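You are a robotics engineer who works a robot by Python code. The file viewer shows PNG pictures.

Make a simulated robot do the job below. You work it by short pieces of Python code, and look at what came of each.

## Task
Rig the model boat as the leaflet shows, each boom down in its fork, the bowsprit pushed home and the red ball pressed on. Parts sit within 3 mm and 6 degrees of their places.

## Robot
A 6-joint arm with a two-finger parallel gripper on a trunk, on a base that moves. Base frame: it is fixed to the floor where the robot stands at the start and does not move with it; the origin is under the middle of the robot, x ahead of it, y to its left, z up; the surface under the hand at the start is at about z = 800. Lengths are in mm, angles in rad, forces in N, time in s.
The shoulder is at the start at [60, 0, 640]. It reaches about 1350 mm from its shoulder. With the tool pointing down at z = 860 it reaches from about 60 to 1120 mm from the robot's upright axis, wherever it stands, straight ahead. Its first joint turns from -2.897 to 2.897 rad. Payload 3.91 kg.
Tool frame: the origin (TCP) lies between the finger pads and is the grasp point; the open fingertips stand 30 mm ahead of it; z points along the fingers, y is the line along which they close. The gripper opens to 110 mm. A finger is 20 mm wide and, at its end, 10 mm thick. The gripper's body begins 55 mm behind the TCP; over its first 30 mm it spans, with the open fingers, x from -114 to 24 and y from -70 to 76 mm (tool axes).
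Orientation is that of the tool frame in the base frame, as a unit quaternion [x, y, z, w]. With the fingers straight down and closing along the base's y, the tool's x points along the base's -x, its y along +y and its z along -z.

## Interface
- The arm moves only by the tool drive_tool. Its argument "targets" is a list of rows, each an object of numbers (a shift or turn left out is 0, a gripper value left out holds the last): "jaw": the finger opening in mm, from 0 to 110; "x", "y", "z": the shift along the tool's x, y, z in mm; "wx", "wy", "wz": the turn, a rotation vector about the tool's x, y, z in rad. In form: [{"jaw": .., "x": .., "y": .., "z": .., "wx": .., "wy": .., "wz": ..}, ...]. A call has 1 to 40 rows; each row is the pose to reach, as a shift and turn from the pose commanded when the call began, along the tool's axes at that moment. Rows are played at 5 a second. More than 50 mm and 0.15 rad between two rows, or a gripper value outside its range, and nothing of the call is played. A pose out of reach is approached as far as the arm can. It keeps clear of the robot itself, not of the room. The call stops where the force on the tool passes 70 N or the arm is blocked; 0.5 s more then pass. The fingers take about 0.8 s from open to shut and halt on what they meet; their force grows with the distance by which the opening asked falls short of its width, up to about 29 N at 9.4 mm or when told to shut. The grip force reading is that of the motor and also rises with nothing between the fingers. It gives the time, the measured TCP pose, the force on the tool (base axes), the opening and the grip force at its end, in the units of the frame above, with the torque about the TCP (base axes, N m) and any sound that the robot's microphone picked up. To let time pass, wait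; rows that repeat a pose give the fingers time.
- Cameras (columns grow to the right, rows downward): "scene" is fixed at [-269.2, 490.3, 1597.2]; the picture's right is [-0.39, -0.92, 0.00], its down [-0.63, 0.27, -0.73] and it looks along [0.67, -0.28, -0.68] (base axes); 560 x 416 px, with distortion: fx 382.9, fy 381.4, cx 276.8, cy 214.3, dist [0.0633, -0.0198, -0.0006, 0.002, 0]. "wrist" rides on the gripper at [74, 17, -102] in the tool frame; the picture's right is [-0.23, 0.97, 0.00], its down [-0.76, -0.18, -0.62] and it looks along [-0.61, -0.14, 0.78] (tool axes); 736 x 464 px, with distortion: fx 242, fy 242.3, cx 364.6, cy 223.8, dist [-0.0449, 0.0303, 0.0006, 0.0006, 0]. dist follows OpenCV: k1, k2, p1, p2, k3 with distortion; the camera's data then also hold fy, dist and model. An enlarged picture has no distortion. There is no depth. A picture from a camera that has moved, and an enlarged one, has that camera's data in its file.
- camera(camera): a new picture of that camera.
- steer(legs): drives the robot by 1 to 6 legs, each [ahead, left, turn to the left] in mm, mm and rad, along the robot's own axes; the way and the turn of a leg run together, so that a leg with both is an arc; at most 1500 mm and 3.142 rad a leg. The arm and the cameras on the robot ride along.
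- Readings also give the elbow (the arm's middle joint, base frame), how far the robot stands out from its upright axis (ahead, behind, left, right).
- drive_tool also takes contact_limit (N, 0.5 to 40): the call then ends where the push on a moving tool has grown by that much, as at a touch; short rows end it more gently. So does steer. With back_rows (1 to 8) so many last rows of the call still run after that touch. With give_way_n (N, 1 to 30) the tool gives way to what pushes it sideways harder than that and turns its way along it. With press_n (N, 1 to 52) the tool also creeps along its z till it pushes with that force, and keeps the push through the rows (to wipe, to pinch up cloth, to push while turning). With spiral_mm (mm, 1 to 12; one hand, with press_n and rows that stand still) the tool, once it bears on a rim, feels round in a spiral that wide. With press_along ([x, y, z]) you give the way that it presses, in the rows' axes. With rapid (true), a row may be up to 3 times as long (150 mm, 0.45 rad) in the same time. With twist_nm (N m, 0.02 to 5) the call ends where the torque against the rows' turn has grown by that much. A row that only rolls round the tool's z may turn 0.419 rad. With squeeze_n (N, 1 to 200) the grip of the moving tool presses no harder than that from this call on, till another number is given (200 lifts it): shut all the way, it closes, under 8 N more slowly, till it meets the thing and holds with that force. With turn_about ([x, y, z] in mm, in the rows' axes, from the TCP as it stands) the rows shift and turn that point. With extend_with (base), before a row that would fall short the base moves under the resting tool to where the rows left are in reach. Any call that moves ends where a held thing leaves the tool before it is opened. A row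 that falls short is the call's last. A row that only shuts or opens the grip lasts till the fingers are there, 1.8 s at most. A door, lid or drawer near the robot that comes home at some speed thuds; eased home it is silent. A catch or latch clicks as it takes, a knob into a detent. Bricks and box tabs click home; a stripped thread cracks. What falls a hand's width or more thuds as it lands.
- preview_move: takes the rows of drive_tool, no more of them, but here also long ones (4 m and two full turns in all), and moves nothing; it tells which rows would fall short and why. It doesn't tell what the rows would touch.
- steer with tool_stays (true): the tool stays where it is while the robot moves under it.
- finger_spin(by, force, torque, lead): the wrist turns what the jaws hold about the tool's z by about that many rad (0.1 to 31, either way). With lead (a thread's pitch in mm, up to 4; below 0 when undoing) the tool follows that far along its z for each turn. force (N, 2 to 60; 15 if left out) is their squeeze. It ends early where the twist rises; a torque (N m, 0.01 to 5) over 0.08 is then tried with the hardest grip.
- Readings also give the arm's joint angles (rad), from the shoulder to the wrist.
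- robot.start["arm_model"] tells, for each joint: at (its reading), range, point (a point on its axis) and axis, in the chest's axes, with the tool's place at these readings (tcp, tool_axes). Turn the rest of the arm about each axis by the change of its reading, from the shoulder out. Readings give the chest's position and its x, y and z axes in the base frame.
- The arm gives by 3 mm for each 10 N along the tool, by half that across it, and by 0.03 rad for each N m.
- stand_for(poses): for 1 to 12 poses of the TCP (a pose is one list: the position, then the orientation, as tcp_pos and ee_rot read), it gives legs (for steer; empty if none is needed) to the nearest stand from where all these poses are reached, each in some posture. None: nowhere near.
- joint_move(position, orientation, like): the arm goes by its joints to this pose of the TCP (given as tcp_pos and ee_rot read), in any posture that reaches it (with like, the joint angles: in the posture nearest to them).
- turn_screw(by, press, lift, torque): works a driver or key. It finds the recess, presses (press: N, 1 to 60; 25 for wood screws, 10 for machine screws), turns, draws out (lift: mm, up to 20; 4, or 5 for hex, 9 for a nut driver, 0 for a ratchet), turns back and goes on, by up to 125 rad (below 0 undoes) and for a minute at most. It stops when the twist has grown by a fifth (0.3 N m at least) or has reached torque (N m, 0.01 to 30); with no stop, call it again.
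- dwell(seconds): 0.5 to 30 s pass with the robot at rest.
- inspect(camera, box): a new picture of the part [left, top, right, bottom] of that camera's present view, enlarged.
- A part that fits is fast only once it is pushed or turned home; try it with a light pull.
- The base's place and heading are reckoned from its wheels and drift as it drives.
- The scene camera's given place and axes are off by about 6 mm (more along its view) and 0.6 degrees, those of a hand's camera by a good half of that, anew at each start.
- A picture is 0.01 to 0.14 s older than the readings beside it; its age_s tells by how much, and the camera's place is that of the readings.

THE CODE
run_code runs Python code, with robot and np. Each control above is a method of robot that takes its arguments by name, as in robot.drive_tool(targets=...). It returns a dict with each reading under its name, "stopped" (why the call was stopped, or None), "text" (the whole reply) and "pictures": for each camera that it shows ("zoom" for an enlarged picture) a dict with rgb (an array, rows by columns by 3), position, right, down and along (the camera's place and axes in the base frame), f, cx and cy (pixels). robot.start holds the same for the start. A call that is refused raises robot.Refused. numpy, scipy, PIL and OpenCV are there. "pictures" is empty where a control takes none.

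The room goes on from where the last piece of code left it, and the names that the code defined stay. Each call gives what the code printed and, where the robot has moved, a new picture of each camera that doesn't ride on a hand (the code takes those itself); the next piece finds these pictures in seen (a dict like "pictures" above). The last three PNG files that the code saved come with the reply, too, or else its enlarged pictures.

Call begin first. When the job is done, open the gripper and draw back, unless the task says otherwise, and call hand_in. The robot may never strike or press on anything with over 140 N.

Request:
begin()

```text
The code runs in /workdir/runs/start0.
t: 0.0
tcp_pos: [571.7, -327.7, 1164.4]
ee_rot: [0.0, 1.0, 0.001, -0.001]
wrist_force: [-0.4, -0.3, -0.2]
wrist_torque: [0.01, 0.0, 0.0]
grip_width: 110.0
finger_force: 0.0
joint angles: [0.571, 0.045, 0.0, 1.349, 0.0, 1.745, -0.571]
elbow: [122.8, -41.6, 1230.6]
robot x, y, heading: [-3.2, -0.7, -0.0]
stands out: [689.0, 305.0, 305.0, 398.0]
chest position: [62.9, -0.8, 638.6]
chest axes: [[1.0, 0.0, -0.0028], [0.0, 1.0, 0.0012], [0.0028, -0.0012, 1.0]]
at 0 s; pictures: scene
```

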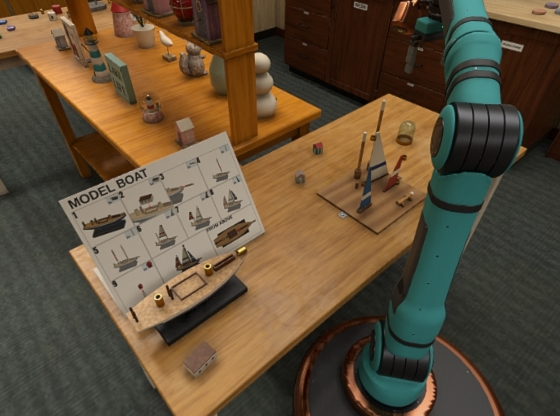

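```python
print(robot.start.keys())
print(robot.start['arm_model'])
from PIL import Image
def save(p,name):
    Image.fromarray(np.asarray(p['rgb']).astype(np.uint8)).save(name)
r=robot.inspect(camera='scene',box=[50,125,280,320]); save(r['pictures']['zoom'],'a.png'); print(r['text'])
r=robot.inspect(camera='scene',box=[290,85,440,240]); save(r['pictures']['zoom'],'b.png')
r=robot.camera(camera='wrist'); save(r['pictures']['wrist'],'c.png'); print({k:v for k,v in r['pictures']['wrist'].items() if k!='rgb'})
```

```text
dict_keys(['stopped', 'text', 't', 'tcp_pos', 'ee_rot', 'wrist_force', 'wrist_torque', 'grip_width', 'finger_force', 'joint angles', 'elbow', 'robot x, y, heading', 'stands out', 'chest position', 'chest axes', 'pictures', 'arm_model'])
{'at': [0.57125, 0.04555, 0.0, 1.34862, 0.0007, 1.74568, -0.57107], 'range': [[-2.86234, 2.86234], [-1.46608, 2.05949], [0.0, 0.0], [0.03491, 2.56563], [-2.86234, 2.86234], [-2.00713, 2.00713], [-3.00197, 3.00197]], 'point': [[-1.4, 0.6, -149.3], [-1.8, 0.8, 0.7], [4.5, -3.4, 178.4], [58.1, -38.1, 591.0], [196.0, -126.8, 667.8], [504.0, -324.8, 734.3], [504.3, -324.9, 664.3]], 'axis': [[0.0028, -0.0012, -1.0], [0.5406, 0.8413, 0.0005], [0.0, 0.0, 0.0], [0.5406, 0.8413, 0.0005], [0.8277, -0.532, 0.1787], [0.5405, 0.8413, 0.0013], [0.0047, -0.0015, -1.0]], 'slides': [False, False, False, False, False, False, False], 'tcp': [505.0, -325.1, 529.3], 'tool_axes': [[-1.0, 0.0, -0.0047], [0.0, 1.0, -0.0015], [0.0047, -0.0015, -1.0]]}
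2.12 times; it has an f, cx and cy of its own
{'position': array([ 498.9, -310. , 1265.6]), 'right': array([2.257e-01, 9.741e-01, 6.000e-04]), 'down': array([ 0.7621, -0.177 ,  0.6227]), 'along': array([ 0.6067, -0.1401, -0.7825]), 'f': 242.0, 'cx': 364.6, 'cy': 223.8, 'fy': 242.3, 'dist': array([-0.0449,  0.0303,  0.0006,  0.0006,  0.    ]), 'model': 'radial', 'age_s': 0.046}
at 0 s; pictures: a.png, b.png, c.png
```

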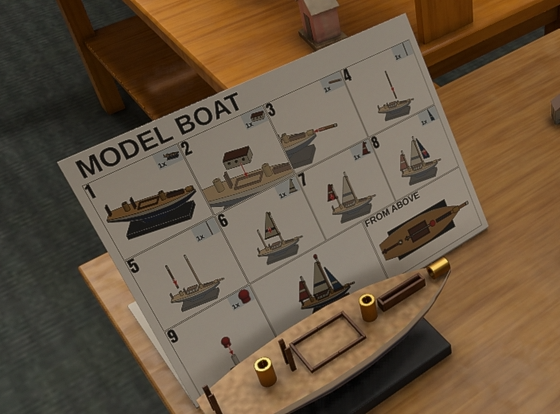

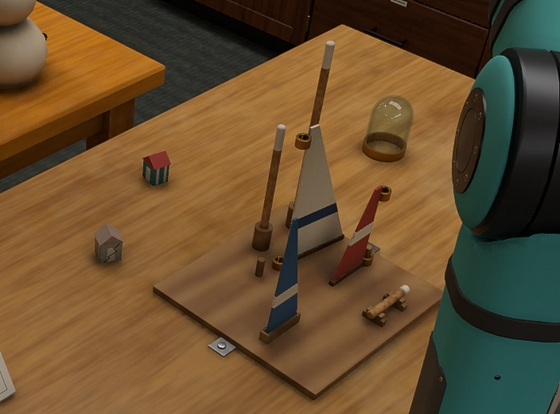

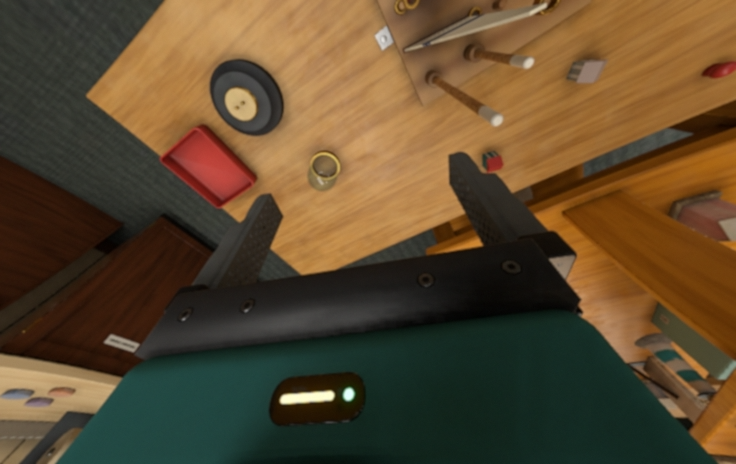

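```python
r=robot.inspect(camera='scene',box=[65,160,165,240]); save(r['pictures']['zoom'],'a.png'); print(r['text'])
r=robot.inspect(camera='scene',box=[150,130,260,220]); save(r['pictures']['zoom'],'b.png')
r=robot.inspect(camera='scene',box=[95,210,205,310]); save(r['pictures']['zoom'],'c.png')
print({k:v for k,v in r['pictures']['zoom'].items() if k!='rgb'}, r['pictures']['zoom']['rgb'].shape)
print({k:v for k,v in robot.start['pictures']['scene'].items() if k!='rgb'})
```

```text
5.18 times; it has an f, cx and cy of its own
{'position': array([-269.2,  490.3, 1597.2]), 'right': array([-0.3889, -0.9213,  0.    ]), 'down': array([-0.6284,  0.2653, -0.7312]), 'along': array([ 0.6737, -0.2844, -0.6821]), 'f': 1584.3, 'cx': 800.1, 'cy': 17.7, 'age_s': 0.116} (414, 560, 3)
{'position': array([-269.2,  490.3, 1597.2]), 'right': array([-0.3889, -0.9213,  0.    ]), 'down': array([-0.6284,  0.2653, -0.7312]), 'along': array([ 0.6737, -0.2844, -0.6821]), 'f': 382.9, 'cx': 276.8, 'cy': 214.3, 'fy': 381.4, 'dist': array([ 0.0633, -0.0198, -0.0006,  0.002 ,  0.    ]), 'model': 'radial', 'age_s': 0.116}
at 0 s; pictures: a.png, b.png, c.png
```

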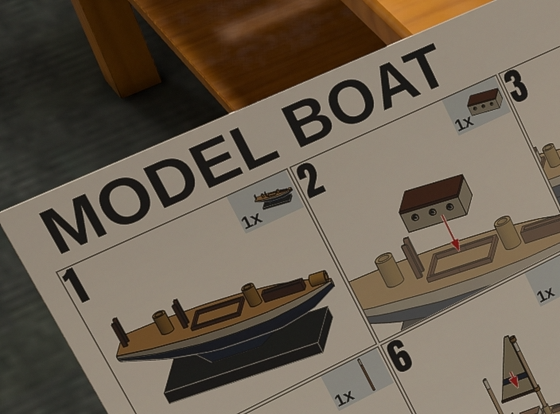

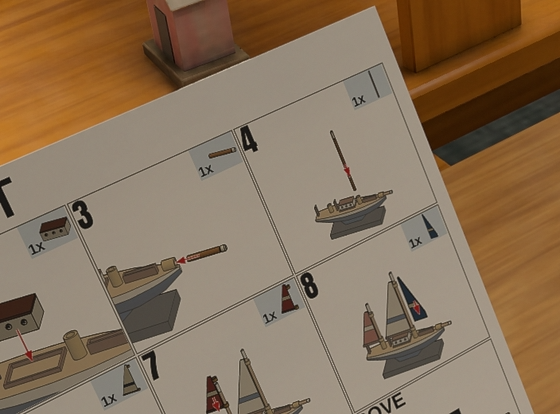

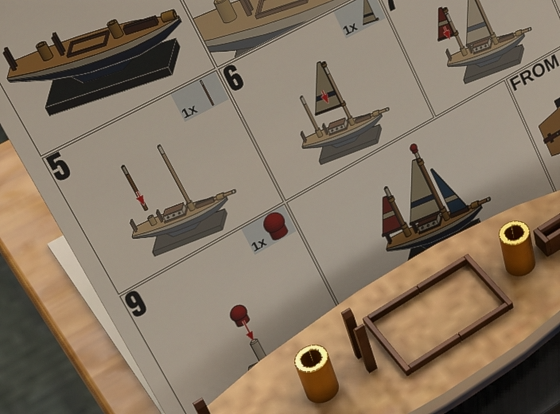

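```python
import cv2, time
from scipy.spatial.transform import Rotation as Rot, Slerp
np.set_printoptions(precision=2,suppress=True,linewidth=160)
def ray(p,u,v):
    f=p['f']; fy=p.get('fy',f)
    if 'dist' in p and p['dist'] is not None:
        K=np.array([[f,0,p['cx']],[0,fy,p['cy']],[0,0,1.]])
        x,y=cv2.undistortPointsIter(np.array([[[u,v]]],float),K,np.array(p['dist'],float),None,None,(cv2.TERM_CRITERIA_COUNT,40,0))[0,0]
    else:
        x=(u-p['cx'])/f; y=(v-p['cy'])/fy
    d=np.array(p['right'])*x+np.array(p['down'])*y+np.array(p['along'])
    return np.array(p['position'],float), d/np.linalg.norm(d)
def onz(p,u,v,z):
    o,d=ray(p,u,v); return o+d*(z-o[2])/d[2]
def proj(p,X):
    X=np.atleast_2d(np.array(X,float))-np.array(p['position'])
    c=np.stack([X@p['right'],X@p['down'],X@p['along']],1)
    f=p['f']; fy=p.get('fy',f)
    K=np.array([[f,0,p['cx']],[0,fy,p['cy']],[0,0,1.]])
    dist=np.array(p.get('dist',np.zeros(5)),float)
    return cv2.projectPoints(c,np.zeros(3),np.zeros(3),K,dist)[0][:,0]
def tri(*obs):
    A=np.zeros((3,3));b=np.zeros(3);rs=[]
    for p,u,v in obs:
        o,d=ray(p,u,v); M=np.eye(3)-np.outer(d,d);A+=M;b+=M@o;rs.append((o,M))
    X=np.linalg.solve(A,b)
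    return X,[round(float(np.linalg.norm(M@(X-o))),2) for o,M in rs]
def zoom(cam,box,name=None):
    r=robot.inspect(camera=cam,box=[int(b) for b in box]); p=r['pictures']['zoom']
    if name: save(p,name)
    return p
z1=zoom('scene',[120,235,260,355],'a.png')
z2=zoom('scene',[170,320,240,390],'b.png')
z3=zoom('scene',[190,195,270,265],'c.png')
S=robot.start['pictures']['scene']
for n,uv in dict(cabin=(200,362),trayL=(317,194),trayF=(378,234),trayB=(367,157),corner1=(69,250),corner2=(388,94),corner3=(525,150),standA=(247,290),standB=(168,345),house=(299,181),house2=(317,152),dome=(405,140)).items():
    print(n,onz(S,*uv,800))
```

```text
cabin [153.21 490.87 800.  ]
trayL [556.62   0.67 800.  ]
trayF [328.08 -77.74 800.  ]
trayB [ 672.14 -260.58  800.  ]
corner1 [606.87 738.49 800.  ]
corner2 [1060.85 -616.97  800.  ]
corner3 [ 484.45 -799.09  800.  ]
standA [289.45 335.83 800.  ]
standB [219.25 546.16 800.  ]
house [641.02  25.03 800.  ]
house2 [ 771.99 -110.01  800.  ]
dome [ 711.92 -453.25  800.  ]
at 0 s; pictures: a.png, b.png, c.png
```

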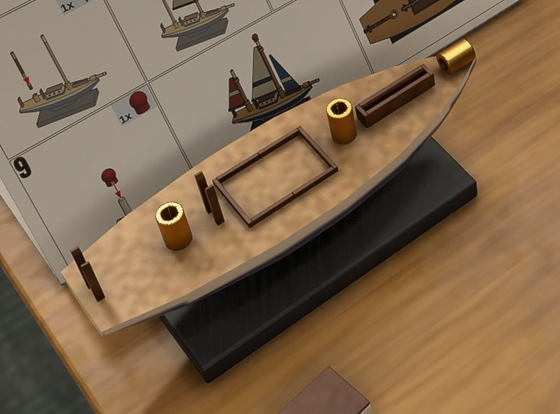

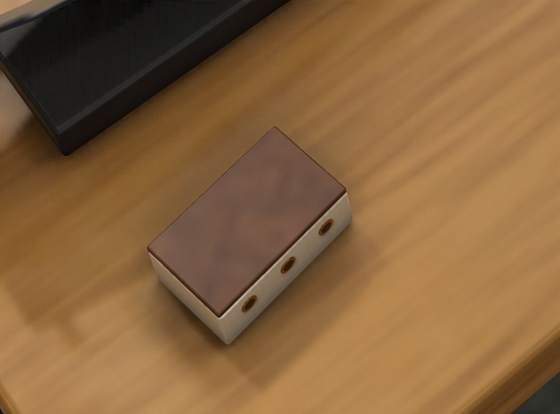

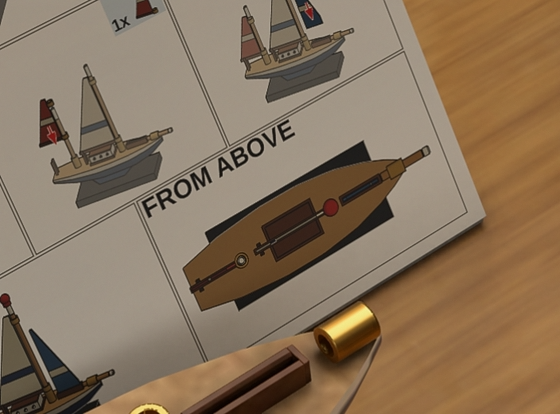

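```python
W=robot.camera(camera='wrist')['pictures']['wrist']
def zs(box,u,v,w=560,h=414):
    # approximate zoom px -> source px
    pass
zt=zoom('scene',[290,85,440,240])
print('tall top',tri((zt,330,43),(W,498,120)))
print('tall base',tri((zt,290,205),(W,433,78)))
print('short top',tri((zt,281,127),(W,529,63)))
print('short base',tri((zt,262,228),(W,472,52)))
print('ball',onz(W,720,70,810))
R0=np.array([[-1,0,0],[0,1,0],[0,0,-1.]])
def Rz(a): return Rot.from_euler('z',a).as_matrix()
def Rx(a): return Rot.from_euler('x',a).as_matrix()
def Ry(a): return Rot.from_euler('y',a).as_matrix()
def Rd(yaw_deg=0,tilt_deg=0):
    # tilt>0: fingers lean toward tool -x (away from camera side)
    return Rz(np.radians(yaw_deg))@R0@Ry(-np.radians(tilt_deg))
last=dict(robot.start)
def upd(r):
    global last
    if 'tcp_pos' in r: last=r
    return r
def pose():
    return np.array(last['tcp_pos'],float),Rot.from_quat(last['ee_rot']).as_matrix()
AM=robot.start['arm_model']
def fk(q,rd=None):
    rd=rd or last
    T=np.eye(4); pts=[]
    for i in range(7):
        ax=np.array(AM['axis'][i]); pt=np.array(AM['point'][i])
        pts.append((T@np.r_[pt,1])[:3])
        if np.linalg.norm(ax)<0.5: continue
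        Rm=Rot.from_rotvec(ax/np.linalg.norm(ax)*(q[i]-AM['at'][i])).as_matrix()
        Ti=np.eye(4);Ti[:3,:3]=Rm;Ti[:3,3]=pt-Rm@pt; T=T@Ti
    p=(T@np.r_[AM['tcp'],1])[:3]; Rm=T[:3,:3]@np.array(AM['tool_axes']).T
    C=np.array(rd['chest axes']).T; c=np.array(rd['chest position'])
    return C@p+c, C@Rm, np.array([C@x+c for x in pts])
print(fk(last['joint angles']),pose())
print(r.keys())
r=robot.dwell(seconds=0.5); print(r['text']); print({k:v for k,v in r.items() if k not in('text','pictures')})
```

```text
tall top (array([ 580.79, -213.73, 1063.81]), [5.53, 5.53])
tall base (array([ 582.76, -212.27,  842.85]), [11.56, 11.56])
short top (array([ 561.57, -152.87,  982.85]), [5.27, 5.27])
short base (array([ 560.85, -155.71,  839.25]), [9.14, 9.14])
ball [680.65 209.5  810.  ]
(array([ 569.24, -326.43, 1166.23]), array([[-1., -0.,  0.],
       [-0.,  1., -0.],
       [-0., -0., -1.]]), array([[  61.08,   -0.02,  489.3 ],
       [  61.1 ,   -0.  ,  639.31],
       [  67.82,   -4.36,  816.99],
       [ 122.39,  -39.42, 1229.43],
       [ 260.52, -128.17, 1305.77],
       [ 568.74, -326.17, 1371.23],
       [ 568.87, -326.25, 1301.23]])) (array([ 571.7, -327.7, 1164.4]), array([[-1.,  0., -0.],
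       [-0.,  1.,  0.],
       [ 0.,  0., -1.]]))
dict_keys(['stopped', 'text', '4.14 times; it has an f, cx and cy of its own', 'pictures'])
t: 0.5
tcp_pos: [572.1, -327.7, 1164.1]
ee_rot: [0.0, 1.0, 0.001, -0.001]
wrist_force: [-0.8, -0.3, 0.1]
mean force: [-0.06, 0.06, -0.34]
wrist_torque: [-0.01, -0.01, 0.01]
grip_width: 110.0
finger_force: 0.1
joint angles: [0.571, 0.047, 0.0, 1.347, 0.002, 1.747, -0.571]
elbow: [122.8, -41.6, 1230.6]
robot x, y, heading: [-3.2, -0.7, -0.0]
stands out: [689.0, 305.0, 305.0, 398.0]
chest position: [62.9, -0.8, 638.6]
chest axes: [[1.0, 0.0, -0.0029], [0.0, 1.0, 0.0012], [0.0029, -0.0012, 1.0]]
{'stopped': None, 't': 0.5, 'tcp_pos': [572.1, -327.7, 1164.1], 'ee_rot': [0.0, 1.0, 0.001, -0.001], 'wrist_force': [-0.8, -0.3, 0.1], 'mean force': [-0.06, 0.06, -0.34], 'wrist_torque': [-0.01, -0.01, 0.01], 'grip_width': 110.0, 'finger_force': 0.1, 'joint angles': [0.571, 0.047, 0.0, 1.347, 0.002, 1.747, -0.571], 'elbow': [122.8, -41.6, 1230.6], 'robot x, y, heading': [-3.2, -0.7, -0.0], 'stands out': [689.0, 305.0, 305.0, 398.0], 'chest position': [62.9, -0.8, 638.6], 'chest axes': [[1.0, 0.0, -0.0029], [0.0, 1.0, 0.0012], [0.0029, -0.0012, 1.0]]}
at 1 s; pictures: scene, 012_zoom.png
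```

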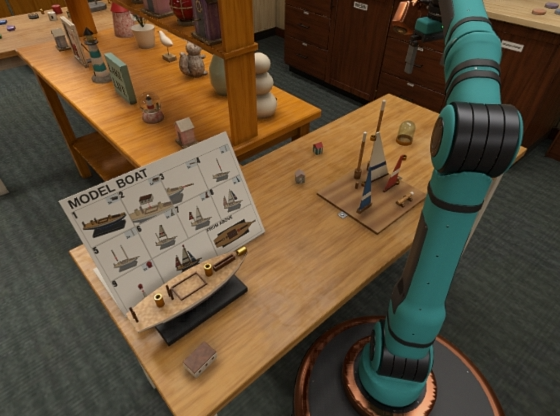

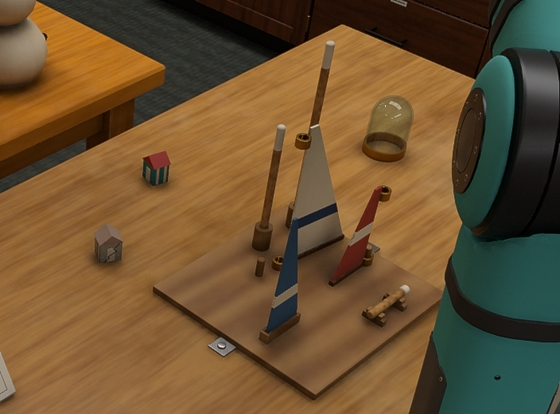

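```python
def rows_to(p1,R1,step=40,astep=0.12,jaw=None,p0=None,Rs=None,nmin=1):
    if p0 is None: p0,Rs=pose()
    dp=Rs.T@(np.array(p1,float)-p0); rv=Rot.from_matrix(Rs.T@R1).as_rotvec()
    n=int(max(nmin,np.ceil(np.linalg.norm(dp)/step),np.ceil(np.linalg.norm(rv)/astep)))
    rows=[]
    for i in range(1,n+1):
        s=i/n
        d=dict(x=float(dp[0]*s),y=float(dp[1]*s),z=float(dp[2]*s),wx=float(rv[0]*s),wy=float(rv[1]*s),wz=float(rv[2]*s))
        if jaw is not None: d['jaw']=float(jaw)
        rows.append(d)
    return rows
def brief(r):
    p,R=pose()
    print('  t',r.get('t'),'p',p,'F',r.get('wrist_force'),'T',r.get('wrist_torque'),'w',r.get('grip_width'),'gf',r.get('finger_force'),'stop:',r.get('stopped'), [ (k,v) for k,v in r.items() if 'sound' in k.lower() or 'hear' in k.lower()])
def goto(p1,R1=None,step=40,astep=0.12,jaw=None,quiet=False,**kw):
    if R1 is None: R1=pose()[1]
    for _ in range(6):
        rows=rows_to(p1,R1,step,astep,jaw)
        r=upd(robot.drive_tool(targets=rows[:40],**kw))
        if len(rows)<=40 or r['stopped']: break
    if not quiet or r['stopped']: brief(r)
    return r
def prev(p1,R1):
    r=robot.preview_move(targets=rows_to(p1,R1,step=100,astep=0.3)); print(r['text']); return r
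def wpic(name=None):
    p=robot.camera(camera='wrist')['pictures']['wrist']
    if name: save(p,name)
    return p
upd(r)
print('post',onz(S,243,143,780),onz(S,320,112,780))
r=goto([400,-200,1170],Rd(0))
print(r['text'])
W1=wpic('a.png')
```

```text
post [966.31 111.98 780.  ] [1068.86 -278.49  780.  ]
  t 2.9 p [ 400.7 -199.4 1172.8] F [-0.2, -0.3, -0.3] T [0.02, -0.03, 0.01] w 110.0 gf 0.0 stop: None []
t: 2.9
tcp_pos: [400.7, -199.4, 1172.8]
ee_rot: [0.0, 1.0, 0.0, 0.0]
wrist_force: [-0.2, -0.3, -0.3]
wrist_torque: [0.02, -0.03, 0.01]
grip_width: 110.0
finger_force: 0.0
joint angles: [0.531, -0.302, 0.0, 1.663, 0.0, 1.778, -0.532]
elbow: [-54.2, 70.3, 1222.6]
joints allow a turn about the tool's z of: [3.316, -2.269]
robot x, y, heading: [-3.2, -0.7, -0.0]
stands out: [518.0, 305.0, 305.0, 305.0]
chest position: [61.4, -0.3, 638.6]
chest axes: [[1.0, 0.0, -0.0014], [0.0, 1.0, 0.0002], [0.0014, -0.0002, 1.0]]
at 3 s; pictures: scene, a.png
```

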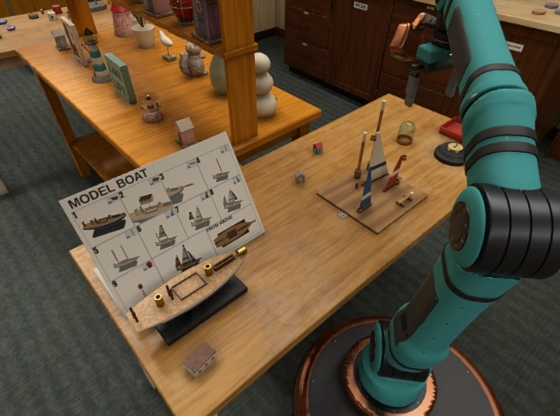

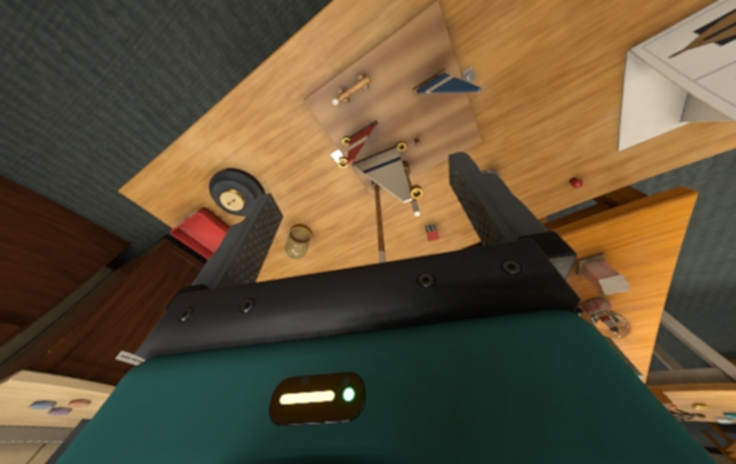

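```python
Z1=zoom('wrist',[300,50,500,230],'a.png'); print(Z1['rgb'].shape)
Z2=zoom('wrist',[530,150,620,210],'b.png')
print(tri((W,720,70),(W1,576,183)))
Z3=zoom('scene',[335,120,425,215],'c.png')
```

```text
(461, 736, 3)
(array([680.59, 209.05, 810.9 ]), [0.42, 0.42])
at 3 s; pictures: a.png, b.png, c.png
```

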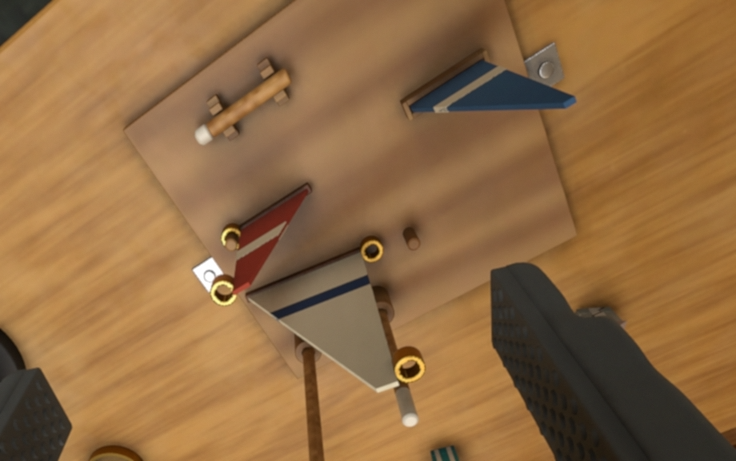

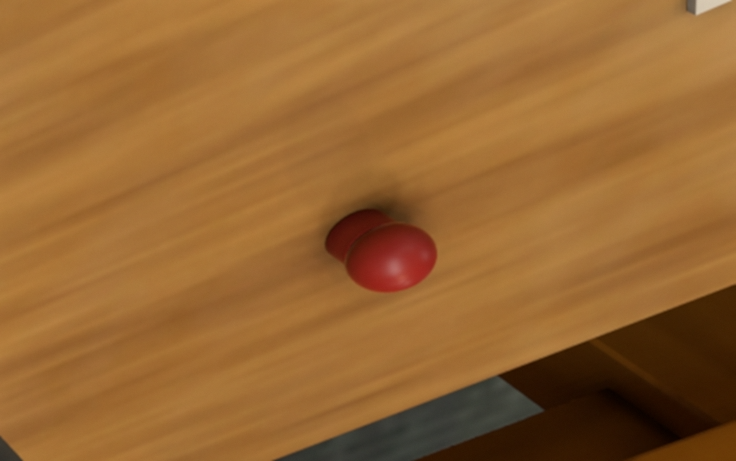

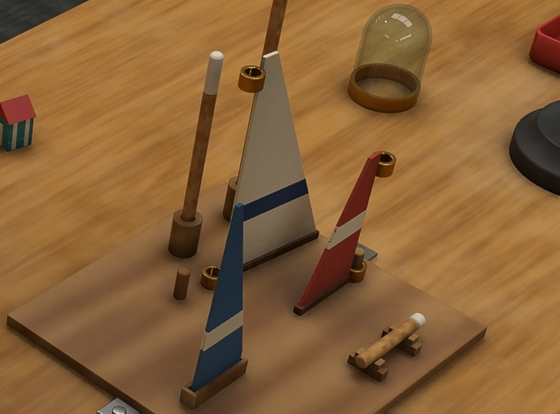

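```python
import pickle
views=[]
def boxaround(p,X,half):
    u,v=proj(p,X)[0]; hw=half; hh=half*464/736
    u=np.clip(u,hw,736-hw); v=np.clip(v,hh,464-hh)
    return [u-hw,v-hh,u+hw,v+hh]
def view(tag,X,half=130,name=None):
    w=wpic(); z=zoom('wrist',boxaround(w,X,half),name)
    views.append(dict(tag=tag,w=w,z=z,rd={k:v for k,v in last.items() if k!='pictures'}))
    return z
def lookfrom(X,yaw,ztcp,ang=22):
    R=Rd(yaw); h=ztcp+102-X[2]
    d=h*np.tan(np.radians(ang))
    a=np.radians(yaw-13)
    cam=np.array([X[0]-d*np.cos(a),X[1]-d*np.sin(a),ztcp+102])
    return cam-R@np.array([74,17,-102.]),R
C=np.array([490,-160,850.])
view('t0',C)
for yaw in (-50,-110,-170):
    p,R=lookfrom(C,yaw,1140)
    r=goto(p,R); 
    if r['stopped']: break
    print(r['joint angles'])
    view('t%d'%yaw,C,name='v%d.png'%-yaw)
```

```text
t 5.1 p [ 450.   -84.9 1136.7] F [-0.6, 0.7, 0.0] T [0.04, -0.02, 0.01] w 110.0 gf 0.0 stop: None []
[0.215, -0.311, 0.0, 1.737, -0.003, 1.714, 0.658]
  t 7.4 p [ 534.9  -92.3 1139.2] F [0.4, 1.1, 0.8] T [0.01, 0.02, 0.0] w 110.0 gf 0.0 stop: None []
[0.194, -0.171, 0.0, 1.616, 0.002, 1.696, 1.73]
  t 9.6 p [ 572.7 -164.8 1142.5] F [-0.2, 0.0, -0.3] T [0.0, -0.01, -0.03] w 110.0 gf 0.2 stop: None []
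[0.312, -0.08, 0.0, 1.525, 0.0, 1.696, 2.655]
at 10 s; pictures: scene, v50.png, v110.png, v170.png
```

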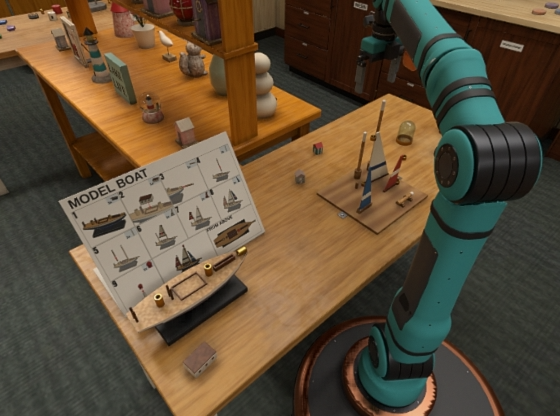

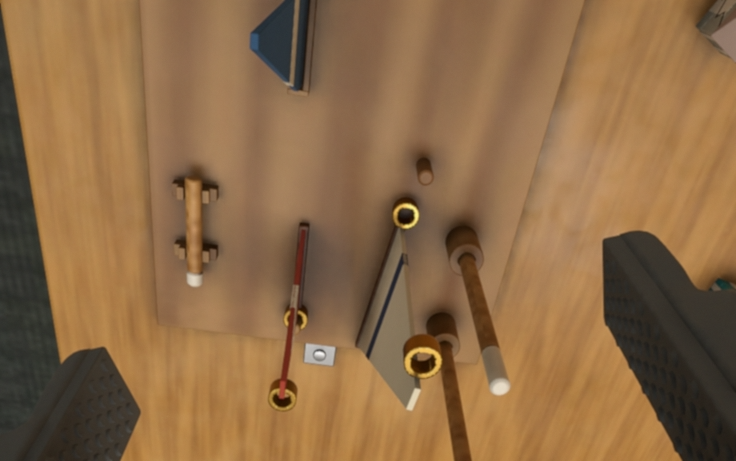

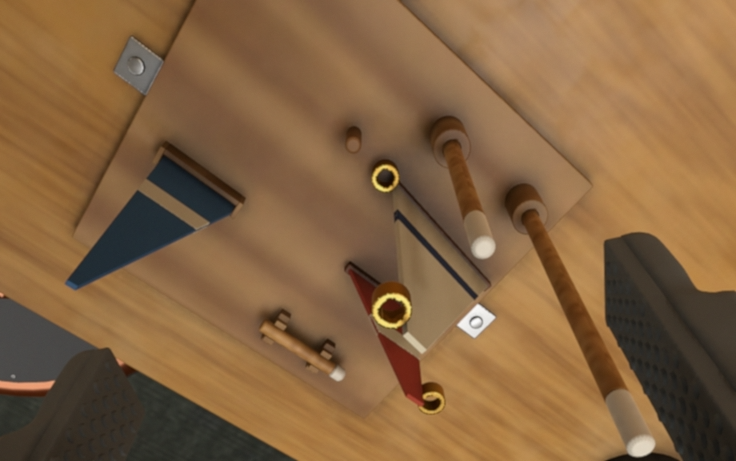

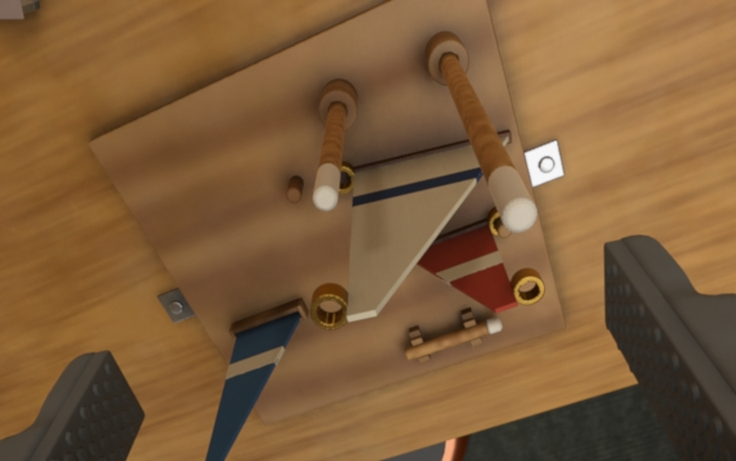

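```python
for yaw in (-80,10,65,120):
    p,R=lookfrom(C,yaw,1150,ang=25)
    r=goto(p,R); 
    if r['stopped']: break
    print(p,r['joint angles'])
    view('t%d'%yaw,C,name='v%d.png'%yaw)
```

```text
t 12.9 p [ 496.   -48.2 1147.6] F [-0.7, 0.4, 0.4] T [-0.02, -0.02, -0.01] w 110.0 gf 0.2 stop: None []
[ 495.92  -48.63 1150.  ] [0.11, -0.244, 0.0, 1.663, -0.002, 1.717, 1.279]
  t 16.1 p [ 378.1 -155.  1152.1] F [0.3, -0.1, -0.2] T [-0.04, -0.01, 0.03] w 110.0 gf 0.1 stop: None []
[ 378.63 -154.08 1150.  ] [0.457, -0.379, 0.0, 1.758, 0.007, 1.763, -0.634]
  t 18.3 p [ 422.4 -247.7 1151.4] F [-0.2, -0.7, 1.2] T [0.01, 0.02, 0.01] w 110.0 gf 0.0 stop: None []
[ 421.27 -247.83 1150.  ] [0.602, -0.243, 0.0, 1.658, -0.002, 1.724, -1.73]
  t 20.6 p [ 519.4 -266.  1149.2] F [-0.6, -0.9, -0.1] T [-0.04, 0.03, 0.0] w 110.0 gf 0.0 stop: None []
[ 522.53 -266.68 1150.  ] [0.524, -0.091, 0.0, 1.524, 0.0, 1.703, -2.623]
at 21 s; pictures: scene, v10.png, v65.png, v120.png
```

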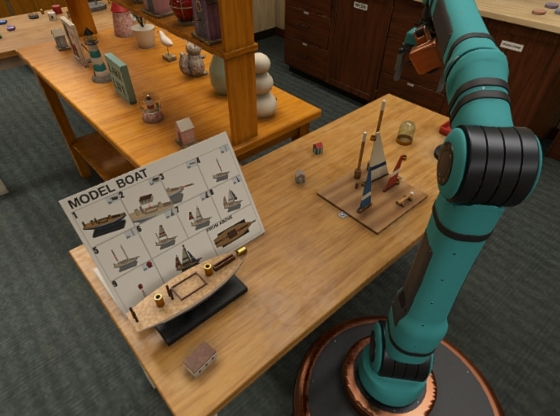

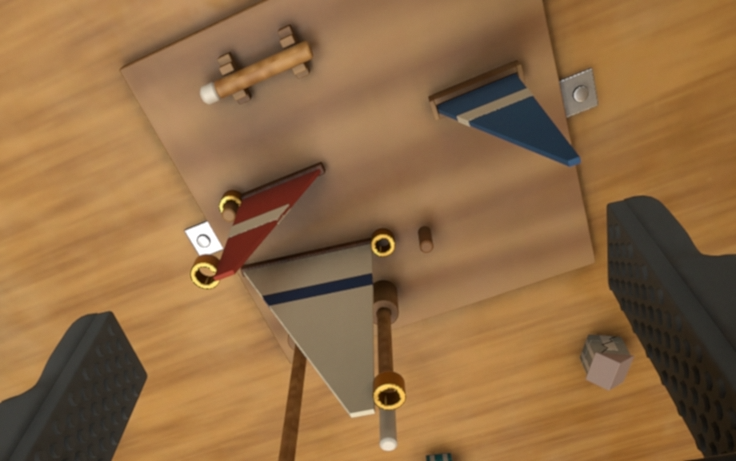

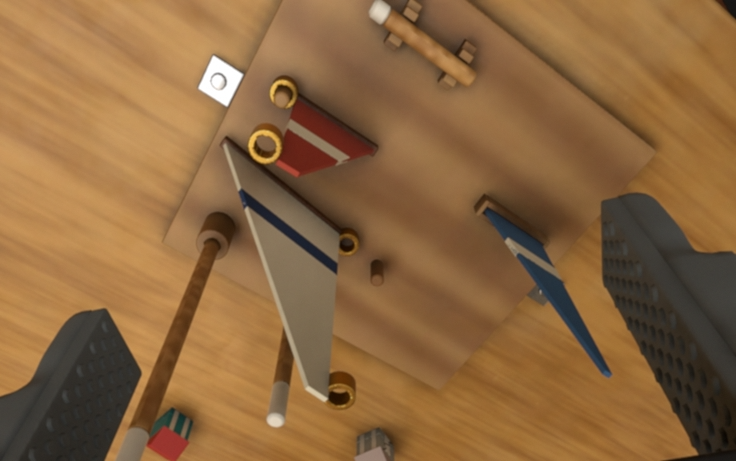

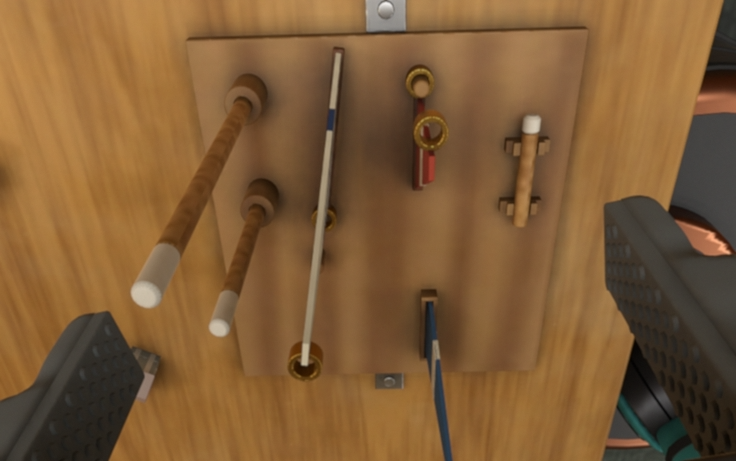

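```python
from scipy.optimize import least_squares
from scipy import sparse
def ortho(p,x0,y0,wmm,hmm,z,res=0.5):
    xs=x0+np.arange(int(wmm/res))*res; ys=y0+np.arange(int(hmm/res))*res
    X,Y=np.meshgrid(xs,ys); P=np.stack([X.ravel(),Y.ravel(),np.full(X.size,z)],1)
    uv=proj(p,P).astype(np.float32).reshape(X.shape+(2,))
    im=cv2.remap(np.asarray(p['rgb']).astype(np.uint8),uv[...,0],uv[...,1],cv2.INTER_CUBIC)
    H,Wd=p['rgb'].shape[:2]
    m=(uv[...,0]>3)&(uv[...,0]<Wd-4)&(uv[...,1]>3)&(uv[...,1]<H-4)
    return im,m
x0,y0=250,-450
os_=[ortho(v['z'],x0,y0,550,600,800) for v in views]
Image.fromarray(np.vstack([np.hstack([cv2.resize(o[0],None,fx=.35,fy=.35,interpolation=cv2.INTER_AREA) for o in os_[i:i+4]]) for i in (0,4)])).save('a.png')
sift=cv2.SIFT_create(contrastThreshold=0.01,edgeThreshold=8)
fe=[]
for im,m in os_:
    g=cv2.cvtColor(im,cv2.COLOR_RGB2GRAY).astype(np.float32)
    g=cv2.GaussianBlur(g,(0,0),1.2); b=cv2.GaussianBlur(g,(0,0),12)
    h=np.clip(128+900*(g-b)/(b+10),0,255).astype(np.uint8)
    fe.append(sift.detectAndCompute(h,cv2.erode(m.astype(np.uint8),np.ones((21,21)))))
bf=cv2.BFMatcher()
M=[]
for i in range(len(fe)):
    for j in range(i+1,len(fe)):
        n=0;ds=[]
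        for a,b in bf.knnMatch(fe[i][1],fe[j][1],k=2):
            pa=np.array(fe[i][0][a.queryIdx].pt)*.5; pb=np.array(fe[j][0][a.trainIdx].pt)*.5
            if a.distance<0.8*b.distance and np.linalg.norm(pa-pb)<20:
                M.append((i,j,proj(views[i]['z'],[x0+pa[0],y0+pa[1],800])[0],proj(views[j]['z'],[x0+pb[0],y0+pb[1],800])[0])); n+=1; ds.append(pb-pa)
        print(i,j,n,np.median(ds,0) if n else '',end=' | ')
```

```text
0 1 70 [-4.89  2.07] | 0 2 78 [-1.71  9.8 ] | 0 3 85 [0.96 9.6 ] | 0 4 66 [-0.57  6.25] | 0 5 304 [-0.21  0.47] | 0 6 126 [2.5 0.8] | 0 7 55 [6.04 4.43] | 1 2 101 [2.58 6.34] | 1 3 41 [5.31 6.78] | 1 4 169 [3.46 2.5 ] | 1 5 100 [ 3.95 -1.66] | 1 6 50 [ 6.92 -1.48] | 1 7 36 [8.78 2.82] | 2 3 91 [2.   1.01] | 2 4 164 [ 1.51 -3.55] | 2 5 66 [ 0.88 -8.87] | 2 6 42 [ 4.61 -7.53] | 2 7 26 [8.15 2.09] | 3 4 57 [-1.3  -3.64] | 3 5 54 [-1.36 -8.95] | 3 6 80 [ 1.71 -9.64] | 3 7 74 [ 5.63 -5.57] | 4 5 85 [-0.39 -5.06] | 4 6 43 [ 3.32 -4.66] | 4 7 29 [ 6.52 -1.32] | 5 6 107 [ 2.9  -0.07] | 5 7 46 [6.46 4.01] | 6 7 76 [3.73 4.55] |
at 21 s; pictures: a.png
```

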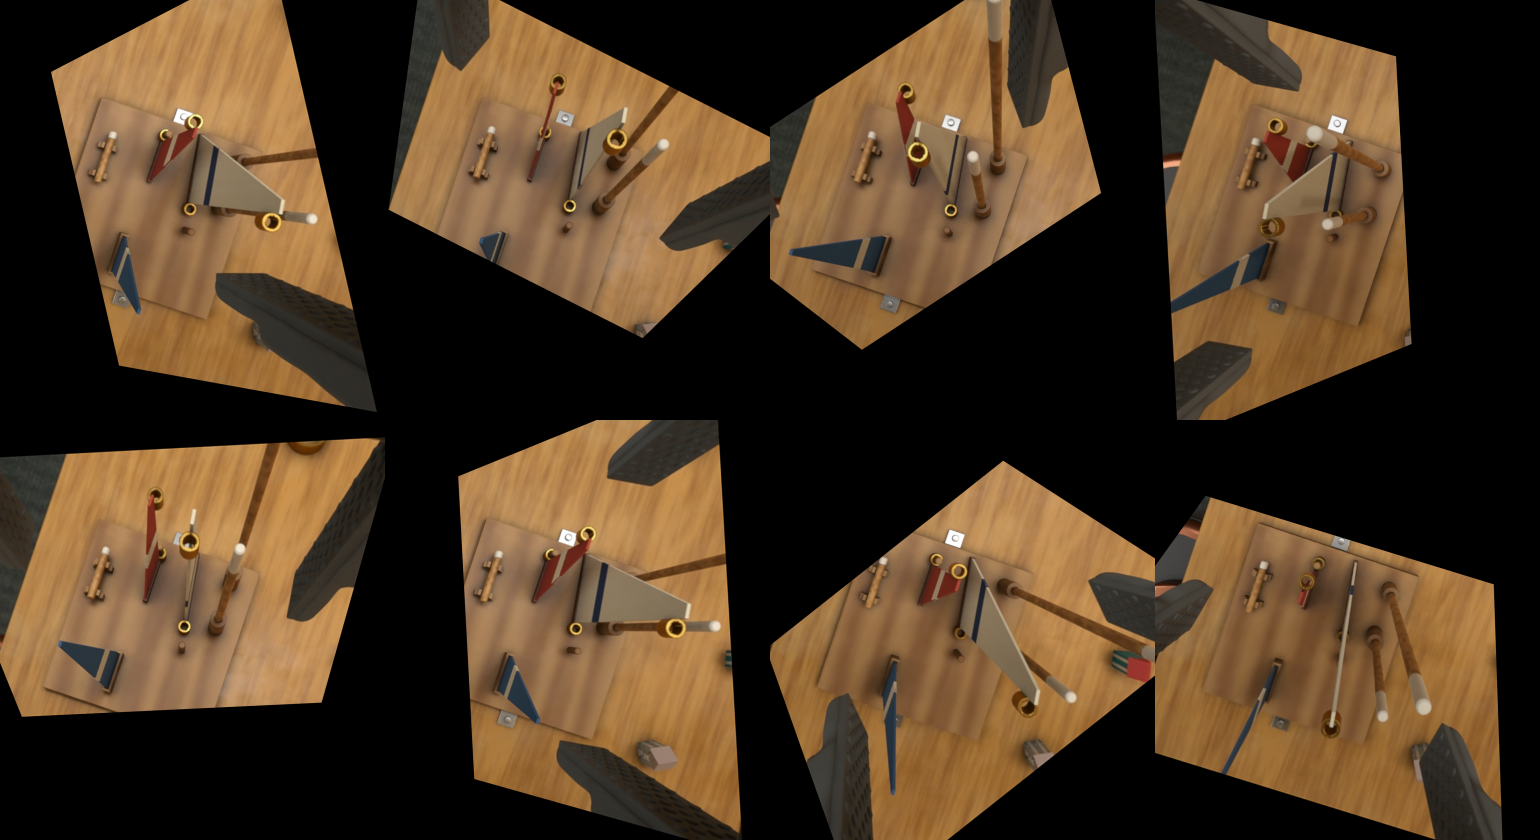

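```python
CAL=np.zeros(6)  # camera-frame shift (mm), rotvec (rad)
def cal(p,c=None):
    c=CAL if c is None else c
    if p.get('_cal'): p=p['_raw']
    A=np.stack([p['right'],p['down'],p['along']],1)
    U,_,Vt=np.linalg.svd(A); A=U@Vt
    q=dict(p); q['position']=np.array(p['position'])+A@c[:3]
    B=A@Rot.from_rotvec(c[3:6]).as_matrix()
    q['right'],q['down'],q['along']=B.T
    q['_cal']=True; q['_raw']=p
    return q
def rays(p,uv):
    uv=np.atleast_2d(uv)
    d=np.outer((uv[:,0]-p['cx'])/p['f'],p['right'])+np.outer((uv[:,1]-p['cy'])/p.get('fy',p['f']),p['down'])+p['along']
    return np.array(p['position']),d/np.linalg.norm(d,axis=1)[:,None]
def group(M):
    G={}
    for i,j,a,b in M: G.setdefault((i,j),[]).append(np.r_[a,b])
    return {k:np.array(v) for k,v in G.items()}
G=group(M)
def resid(x,G):
    out=[];ps={}
    for (i,j),m in G.items():
        for k in (i,j):
            if k not in ps: ps[k]=cal(views[k]['z'],x[:6])
        o1,d1=rays(ps[i],m[:,:2]);o2,d2=rays(ps[j],m[:,2:])
        P1=o1+d1*((x[6]-o1[2])/d1[:,2])[:,None];P2=o2+d2*((x[6]-o2[2])/d2[:,2])[:,None]
        out.append((P1-P2)[:,:2].ravel())
    return np.concatenate(out)
x=np.r_[np.zeros(6),800]
for sc in (3,1,0.4):
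    s=least_squares(lambda x:np.r_[resid(x,G),x[:3]/6,x[3:6]/0.015],x,loss='cauchy',f_scale=sc,x_scale=[1,1,1,.003,.003,.003,1]); x=s.x
    e=resid(x,G).reshape(-1,2); n=np.linalg.norm(e,axis=1)
    print(x[:3],np.degrees(x[3:6]),x[6],np.median(n),(n<1).mean())
for k,m in G.items():
    e=resid(x,{k:m}).reshape(-1,2); n=np.linalg.norm(e,axis=1); print(k,np.median(e[n<2],0),(n<2).sum(),end=' | ')
```

```text
[   1.43  172.38 -221.3 ] [-0.55  0.57 -0.63] 1083.8802496090825 2.2163859688345373 0.14950452391210686
[   0.28  157.71 -202.5 ] [-0.43  0.77 -0.77] 1057.1522456897872 2.0971312715986374 0.20637656182679878
[  -0.34  149.07 -191.73] [-0.41  0.89 -0.89] 1042.5919587840658 2.130592911724437 0.2154243860404998
(0, 1) [ 0.79 -0.45] 34 | (0, 2) [-0.78 -0.63] 51 | (0, 3) [ 0.12 -0.64] 75 | (0, 4) [-0.59  0.59] 2 | (0, 5) [0.1  0.27] 206 | (0, 6) [ 0.92 -0.25] 73 | (0, 7) [0.17 0.11] 34 | (1, 2) [-1.39  0.03] 38 | (1, 3) [-0.06  0.22] 27 | (1, 4) [-0.84  0.49] 20 | (1, 5) [-0.41  0.44] 51 | (1, 6) [0.97 0.18] 23 | (1, 7) [-0.25  0.68] 11 | (2, 3) [ 1.37 -0.28] 26 | (2, 4) [-1.16 -0.43] 65 | (2, 5) [1.28 0.6 ] 43 | (2, 6) [1.42 0.38] 22 | (2, 7) [ 1.42 -0.36] 7 | numpy/_core/fromnumeric.py:3860: RuntimeWarning: Mean of empty slice.
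  return _methods._mean(a, axis=axis, dtype=dtype,
numpy/_core/_methods.py:136: RuntimeWarning: invalid value encountered in divide
  ret = um.true_divide(
(3, 4) [nan nan] 0 | (3, 5) [-0.08  1.14] 41 | (3, 6) [0.35 0.39] 69 | (3, 7) [-0.3   0.71] 52 | (4, 5) [-1.04 -1.12] 1 | (4, 6) [nan nan] 0 | (4, 7) [nan nan] 0 | (5, 6) [ 0.76 -0.51] 61 | (5, 7) [ 0.81 -0.4 ] 24 | (6, 7) [-0.17  0.04] 53 |
at 21 s; pictures: none, as the robot has not moved
```

```python
x=np.r_[np.zeros(6),800]
for sc in (3,1,0.5):
    s=least_squares(lambda x:np.r_[resid(x,G),(x[6]-800)*np.ones(200)/10,np.repeat(x[:3]/30,30),np.repeat(x[3:6]/0.06,30)],x,loss='soft_l1',f_scale=sc,x_scale=[1,1,1,.003,.003,.003,1]); x=s.x
    e=resid(x,G).reshape(-1,2); n=np.linalg.norm(e,axis=1)
    print(x[:3],np.degrees(x[3:6]),x[6],np.median(n),(n<1).mean())
for k,m in G.items():
    e=resid(x,{k:m}).reshape(-1,2); n=np.linalg.norm(e,axis=1); md=np.median(e,0); print(k,md,np.median(np.linalg.norm(e-md,axis=1)).round(2),end=' | ')
print()
for v in views:
    w=v['w'];z=v['z'];rd=v['rd']
    R=Rot.from_quat(rd['ee_rot']).as_matrix();A=np.stack([w['right'],w['down'],w['along']],1)
    pf,Rf,_=fk(rd['joint angles'],rd)
    print(v['tag'],w['position']-z['position'],R.T@(w['position']-rd['tcp_pos']),np.degrees(Rot.from_matrix(R.T@A).as_rotvec()),'fk',pf-rd['tcp_pos'],np.degrees(Rot.from_matrix(Rf@R.T).as_rotvec()), w['age_s'])
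```

```text
[ 5.46 -1.12 -9.68] [-0.71 -0.21  0.2 ] 806.1444788588997 2.75547474290383 0.06807410598879793
[ 4.9  -1.85 -8.53] [-0.65 -0.09  0.08] 803.1236983226494 2.65388423951745 0.07841447651874192
[ 4.66 -2.42 -7.73] [-0.63 -0.04  0.03] 801.7439737796803 2.6041138488094355 0.08272296423955192
(0, 1) [2.12 1.44] 1.68 | (0, 2) [-0.23 -1.86] 1.1 | (0, 3) [ 0.38 -0.94] 0.54 | (0, 4) [-2.13  0.58] 1.37 | (0, 5) [0.87 0.05] 1.15 | (0, 6) [2.18 0.58] 1.32 | (0, 7) [-0.52 -0.34] 1.55 | (1, 2) [-1.75 -1.86] 1.65 | (1, 3) [-0.46 -0.63] 1.3 | (1, 4) [-3.59  0.48] 1.44 | (1, 5) [-0.54 -1.64] 2.12 | (1, 6) [ 0.66 -0.21] 3.05 | (1, 7) [-0.6   0.17] 4.53 | (2, 3) [2.25 0.39] 1.29 | (2, 4) [-2.3   2.16] 1.89 | (2, 5) [1.86 1.19] 0.97 | (2, 6) [1.7  2.33] 1.61 | (2, 7) [-0.44 -3.8 ] 5.32 | (3, 4) [-3.84  0.62] 1.13 | (3, 5) [0.57 0.73] 0.64 | (3, 6) [1.01 1.59] 0.9 | (3, 7) [-1.49  0.71] 1.09 | (4, 5) [ 3.37 -1.33] 1.89 | (4, 6) [3.87 1.27] 1.8 | (4, 7) [1.81 1.41] 1.4 | (5, 6) [1.23 0.81] 1.25 | (5, 7) [-0.96 -0.38] 1.97 | (6, 7) [-1.83 -1.06] 1.05 | 
t0 [0. 0. 0.] [  72.9   16.7 -102. ] [-27.4  -34.61  98.64] fk [-2.16  0.91  1.13] [-0.13 -0.21  0.06] 0.025
t-50 [0. 0. 0.] [  74.23   17.45 -102.89] [-27.58 -34.75  98.71] fk [-2.65  0.49  1.51] [-0.14 -0.18  0.01] 0.043
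t-110 [0. 0. 0.] [  74.45   17.66 -100.94] [-27.33 -34.43  98.68] fk [-2.39  0.69  2.02] [-0.04 -0.16 -0.02] 0.045
t-170 [0. 0. 0.] [  73.83   16.11 -101.75] [-27.45 -34.5   98.6 ] fk [-3.07  1.34  2.38] [-0.03 -0.16  0.14] 0.046
t-80 [0. 0. 0.] [  74.03   19.48 -102.88] [-27.55 -34.44  98.79] fk [-3.06  1.39  3.36] [-0.06 -0.18 -0.06] 0.049
t10 [0. 0. 0.] [  73.18   18.69 -101.1 ] [-27.43 -34.51  98.85] fk [-3.57  2.21  1.3 ] [ 0.07 -0.16  0.01] 0.034
t65 [0. 0. 0.] [ 74.22  17.73 -99.96] [-27.34 -34.47  98.68] fk [-4.48  1.24  1.45] [-0.15 -0.23 -0.06] 0.053
t120 [0. 0. 0.] [  74.83   15.25 -101.26] [-27.59 -34.46  98.86] fk [-2.04  2.5   1.72] [-0.11  0.03  0.01] 0.021
at 21 s; pictures: none, as the robot has not moved
```

```python
print(last['tcp_pos'],last['ee_rot'],views[-1]['w']['position'],views[-1]['w']['along'])
for i in range(4):
    r=upd(robot.dwell(seconds=0.5)); w=wpic(); print(r['tcp_pos'],r['ee_rot'],r['joint angles'],w['position'],np.round(w['along'],4).tolist())
```

```text
[519.4, -266.0, 1149.2] [0.867, -0.498, 0.003, -0.001] [ 543.3 -338.2 1250.7] [-0.18  0.59 -0.78]
[519.9, -266.5, 1148.9] [0.866, -0.5, 0.002, 0.0] [0.525, -0.091, 0.0, 1.524, 0.0, 1.703, -2.621] [ 543.6 -338.7 1250.4] [-0.1794, 0.5949, -0.7835]
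[519.8, -266.4, 1148.8] [0.866, -0.5, 0.002, 0.0] [0.525, -0.091, 0.0, 1.524, 0.0, 1.703, -2.62] [ 543.5 -338.6 1250.4] [-0.1792, 0.5949, -0.7835]
[519.8, -266.5, 1148.8] [0.866, -0.5, 0.002, 0.0] [0.525, -0.091, 0.0, 1.524, 0.0, 1.703, -2.62] [ 543.5 -338.7 1250.4] [-0.1792, 0.5949, -0.7835]
[519.8, -266.4, 1148.9] [0.866, -0.5, 0.002, 0.0] [0.525, -0.091, 0.0, 1.524, 0.0, 1.703, -2.62] [ 543.5 -338.7 1250.4] [-0.1792, 0.5949, -0.7835]
at 23 s; pictures: scene
```

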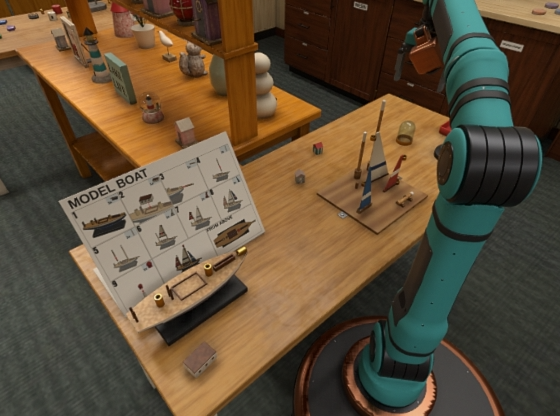

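```python
p,R=pose(); print(R.T@(w['position']-p))
def pert(p,d):
    q=dict(p); q['position']=np.array(p['position'])+d[:3]; Rm=Rot.from_rotvec(d[3:6]).as_matrix()
    for k in('right','down','along'): q[k]=Rm@p[k]
    return q
def epi(ps,G):
    out=[]
    for (i,j),m in G.items():
        o1,d1=rays(ps[i],m[:,:2]);o2,d2=rays(ps[j],m[:,2:])
        n=np.cross(d1,d2); n/=np.linalg.norm(n,axis=1)[:,None]
        out.append(n@(o1-o2))
    return np.concatenate(out)
def mid(ps,G):
    out=[]
    for (i,j),m in G.items():
        o1,d1=rays(ps[i],m[:,:2]);o2,d2=rays(ps[j],m[:,2:])
        b=(d1*d2).sum(1);w0=o1-o2;d=d1@w0;e=d2@w0
        s=(b*e-d)/(1-b*b);t=(e-b*d)/(1-b*b)
        out.append(np.c_[(o1+d1*s[:,None]+o2+d2*t[:,None])/2,np.full(len(m),i),np.full(len(m),j)])
    return np.vstack(out)
nv=len(views)
def getps(x): return [pert(cal(views[k]['z'],x[:6]),x[6+6*k:12+6*k]) for k in range(nv)]
sig=np.r_[[4]*3,[0.008]*3,np.tile([0.7]*3+[0.002]*3,nv)]
def f(x):
    e=epi(getps(x),G)/0.25
    return np.r_[np.sign(e)*np.sqrt(np.log1p(e**2)),x/sig]
s=least_squares(f,np.zeros(6+6*nv),x_scale=sig); x=s.x
print(x[:3],np.degrees(x[3:6])); d=x[6:].reshape(-1,6); print(np.c_[d[:,:3],np.degrees(d[:,3:])])
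e=epi(getps(x),G); print(np.median(abs(e)),(abs(e)<0.5).mean())
P=mid(getps(x),G); ok=(abs(e)<0.4)&(abs(P[:,3]-P[:,4])!=5)
print(np.histogram(P[ok,2],bins=np.arange(780,840,2)))
```

```text
[  74.82   15.42 -101.27]
[ 3.56 17.92 12.95] [-0.23  0.07  0.07]
[[-1.41  5.41 -3.6   0.18  0.1   0.01]
 [-0.71  0.19  0.67 -0.04  0.03  0.04]
 [ 0.56  0.7   2.07 -0.1   0.07 -0.07]
 [ 1.42 -1.01  1.05 -0.08 -0.15  0.01]
 [-1.94 -2.89 -0.87 -0.1   0.25 -0.09]
 [ 1.74 -2.94  0.17  0.04  0.07  0.1 ]
 [ 0.87 -0.33  0.41  0.08 -0.08 -0.02]
 [-0.52  0.87  0.1   0.    0.05  0.03]]
0.30909078538746887 0.6548901335631193
(array([0, 0, 0, 0, 0, 0, 0, 0, 0, 0, 0, 0, 0, 0, 0, 0, 0, 0, 0, 0, 0, 0, 0, 0, 0, 0, 0, 0, 0]), array([780, 782, 784, 786, 788, 790, 792, 794, 796, 798, 800, 802, 804, 806, 808, 810, 812, 814, 816, 818, 820, 822, 824, 826, 828, 830, 832, 834, 836, 838]))
at 23 s; pictures: none, as the robot has not moved
```

```python
print(np.percentile(P[ok,2],[5,25,50,75,95]))
ps=[v['z'] for v in views]
e=epi(ps,G);P=mid(ps,G); print(np.percentile(P[:,2],[5,25,50,75,95]),np.percentile(abs(e),[25,50,75]))
man={'screw1':{1:(320,354),2:(476,322),3:(546,164),5:(204,240),6:(218,81),7:(386,9)},
'screw2':{2:(136,66),3:(175,307),5:(580,94),7:(389,381)},
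'short':{1:(500,386),2:(484,247),3:(325,197),5:(388,444),6:(276,420),7:(219,328)},
'tall':{2:(641,445),3:(519,214),7:(146,295)}}
for k,o in man.items(): print(k,tri(*[(ps[i],*uv) for i,uv in o.items()]))
print([(p['f'],p['cx'],p['cy']) for p in ps])
```

```text
[858.83 860.67 861.21 863.65 881.53]
[779.27 793.99 798.36 806.2  824.17] [1.67 3.71 6.86]
screw1 (array([ 511.19, -278.29,  800.66]), [4.09, 4.09, 4.75, 3.39, 4.57, 4.81])
screw2 (array([425.22, -17.29, 803.08]), [3.71, 4.28, 5.14, 4.38])
short (array([ 557.86, -150.12,  976.74]), [3.94, 4.0, 5.03, 3.34, 3.4, 4.55])
tall (array([ 577.72, -207.99, 1056.23]), [3.13, 1.9, 4.6])
[(668.2, 274.6, 462.9), (672.7, 367.4, 432.3), (668.6, 370.2, 432.5), (668.6, 370.2, 435.3), (673.2, 378.6, 395.7), (669.0, 372.9, 396.1), (669.0, 367.3, 393.2), (669.0, 370.1, 396.1)]
at 23 s; pictures: none, as the robot has not moved
```

```python
def settle(t=0.5): return upd(robot.dwell(seconds=t))
r=goto([450,-100,1170],Rd(30))
r=goto([330,150,1170],Rd(30)); settle(); view('m0',[420,170,800],name='a.png')
r=goto([220,400,1170],Rd(30)); settle(); print(last['joint angles']); view('b0',[300,450,880],half=170,name='b.png'); save(views[-1]['w'],'c.png')
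```

```text
t 25.9 p [ 451.6 -100.2 1170.8] F [-0.2, 0.4, 0.3] T [0.04, 0.0, 0.01] w 110.0 gf 0.2 stop: None []
  t 28.5 p [ 327.9  149.  1165.9] F [0.0, -0.4, 0.9] T [-0.03, -0.02, 0.02] w 110.0 gf 0.0 stop: None []
  t 31.3 p [ 223.3  402.7 1172.8] F [0.5, 0.1, 0.3] T [0.01, -0.02, 0.01] w 110.0 gf 0.1 stop: None []
[-1.19, -0.239, 0.0, 1.614, -0.002, 1.765, 0.668]
at 32 s; pictures: scene, a.png, b.png, c.png
```

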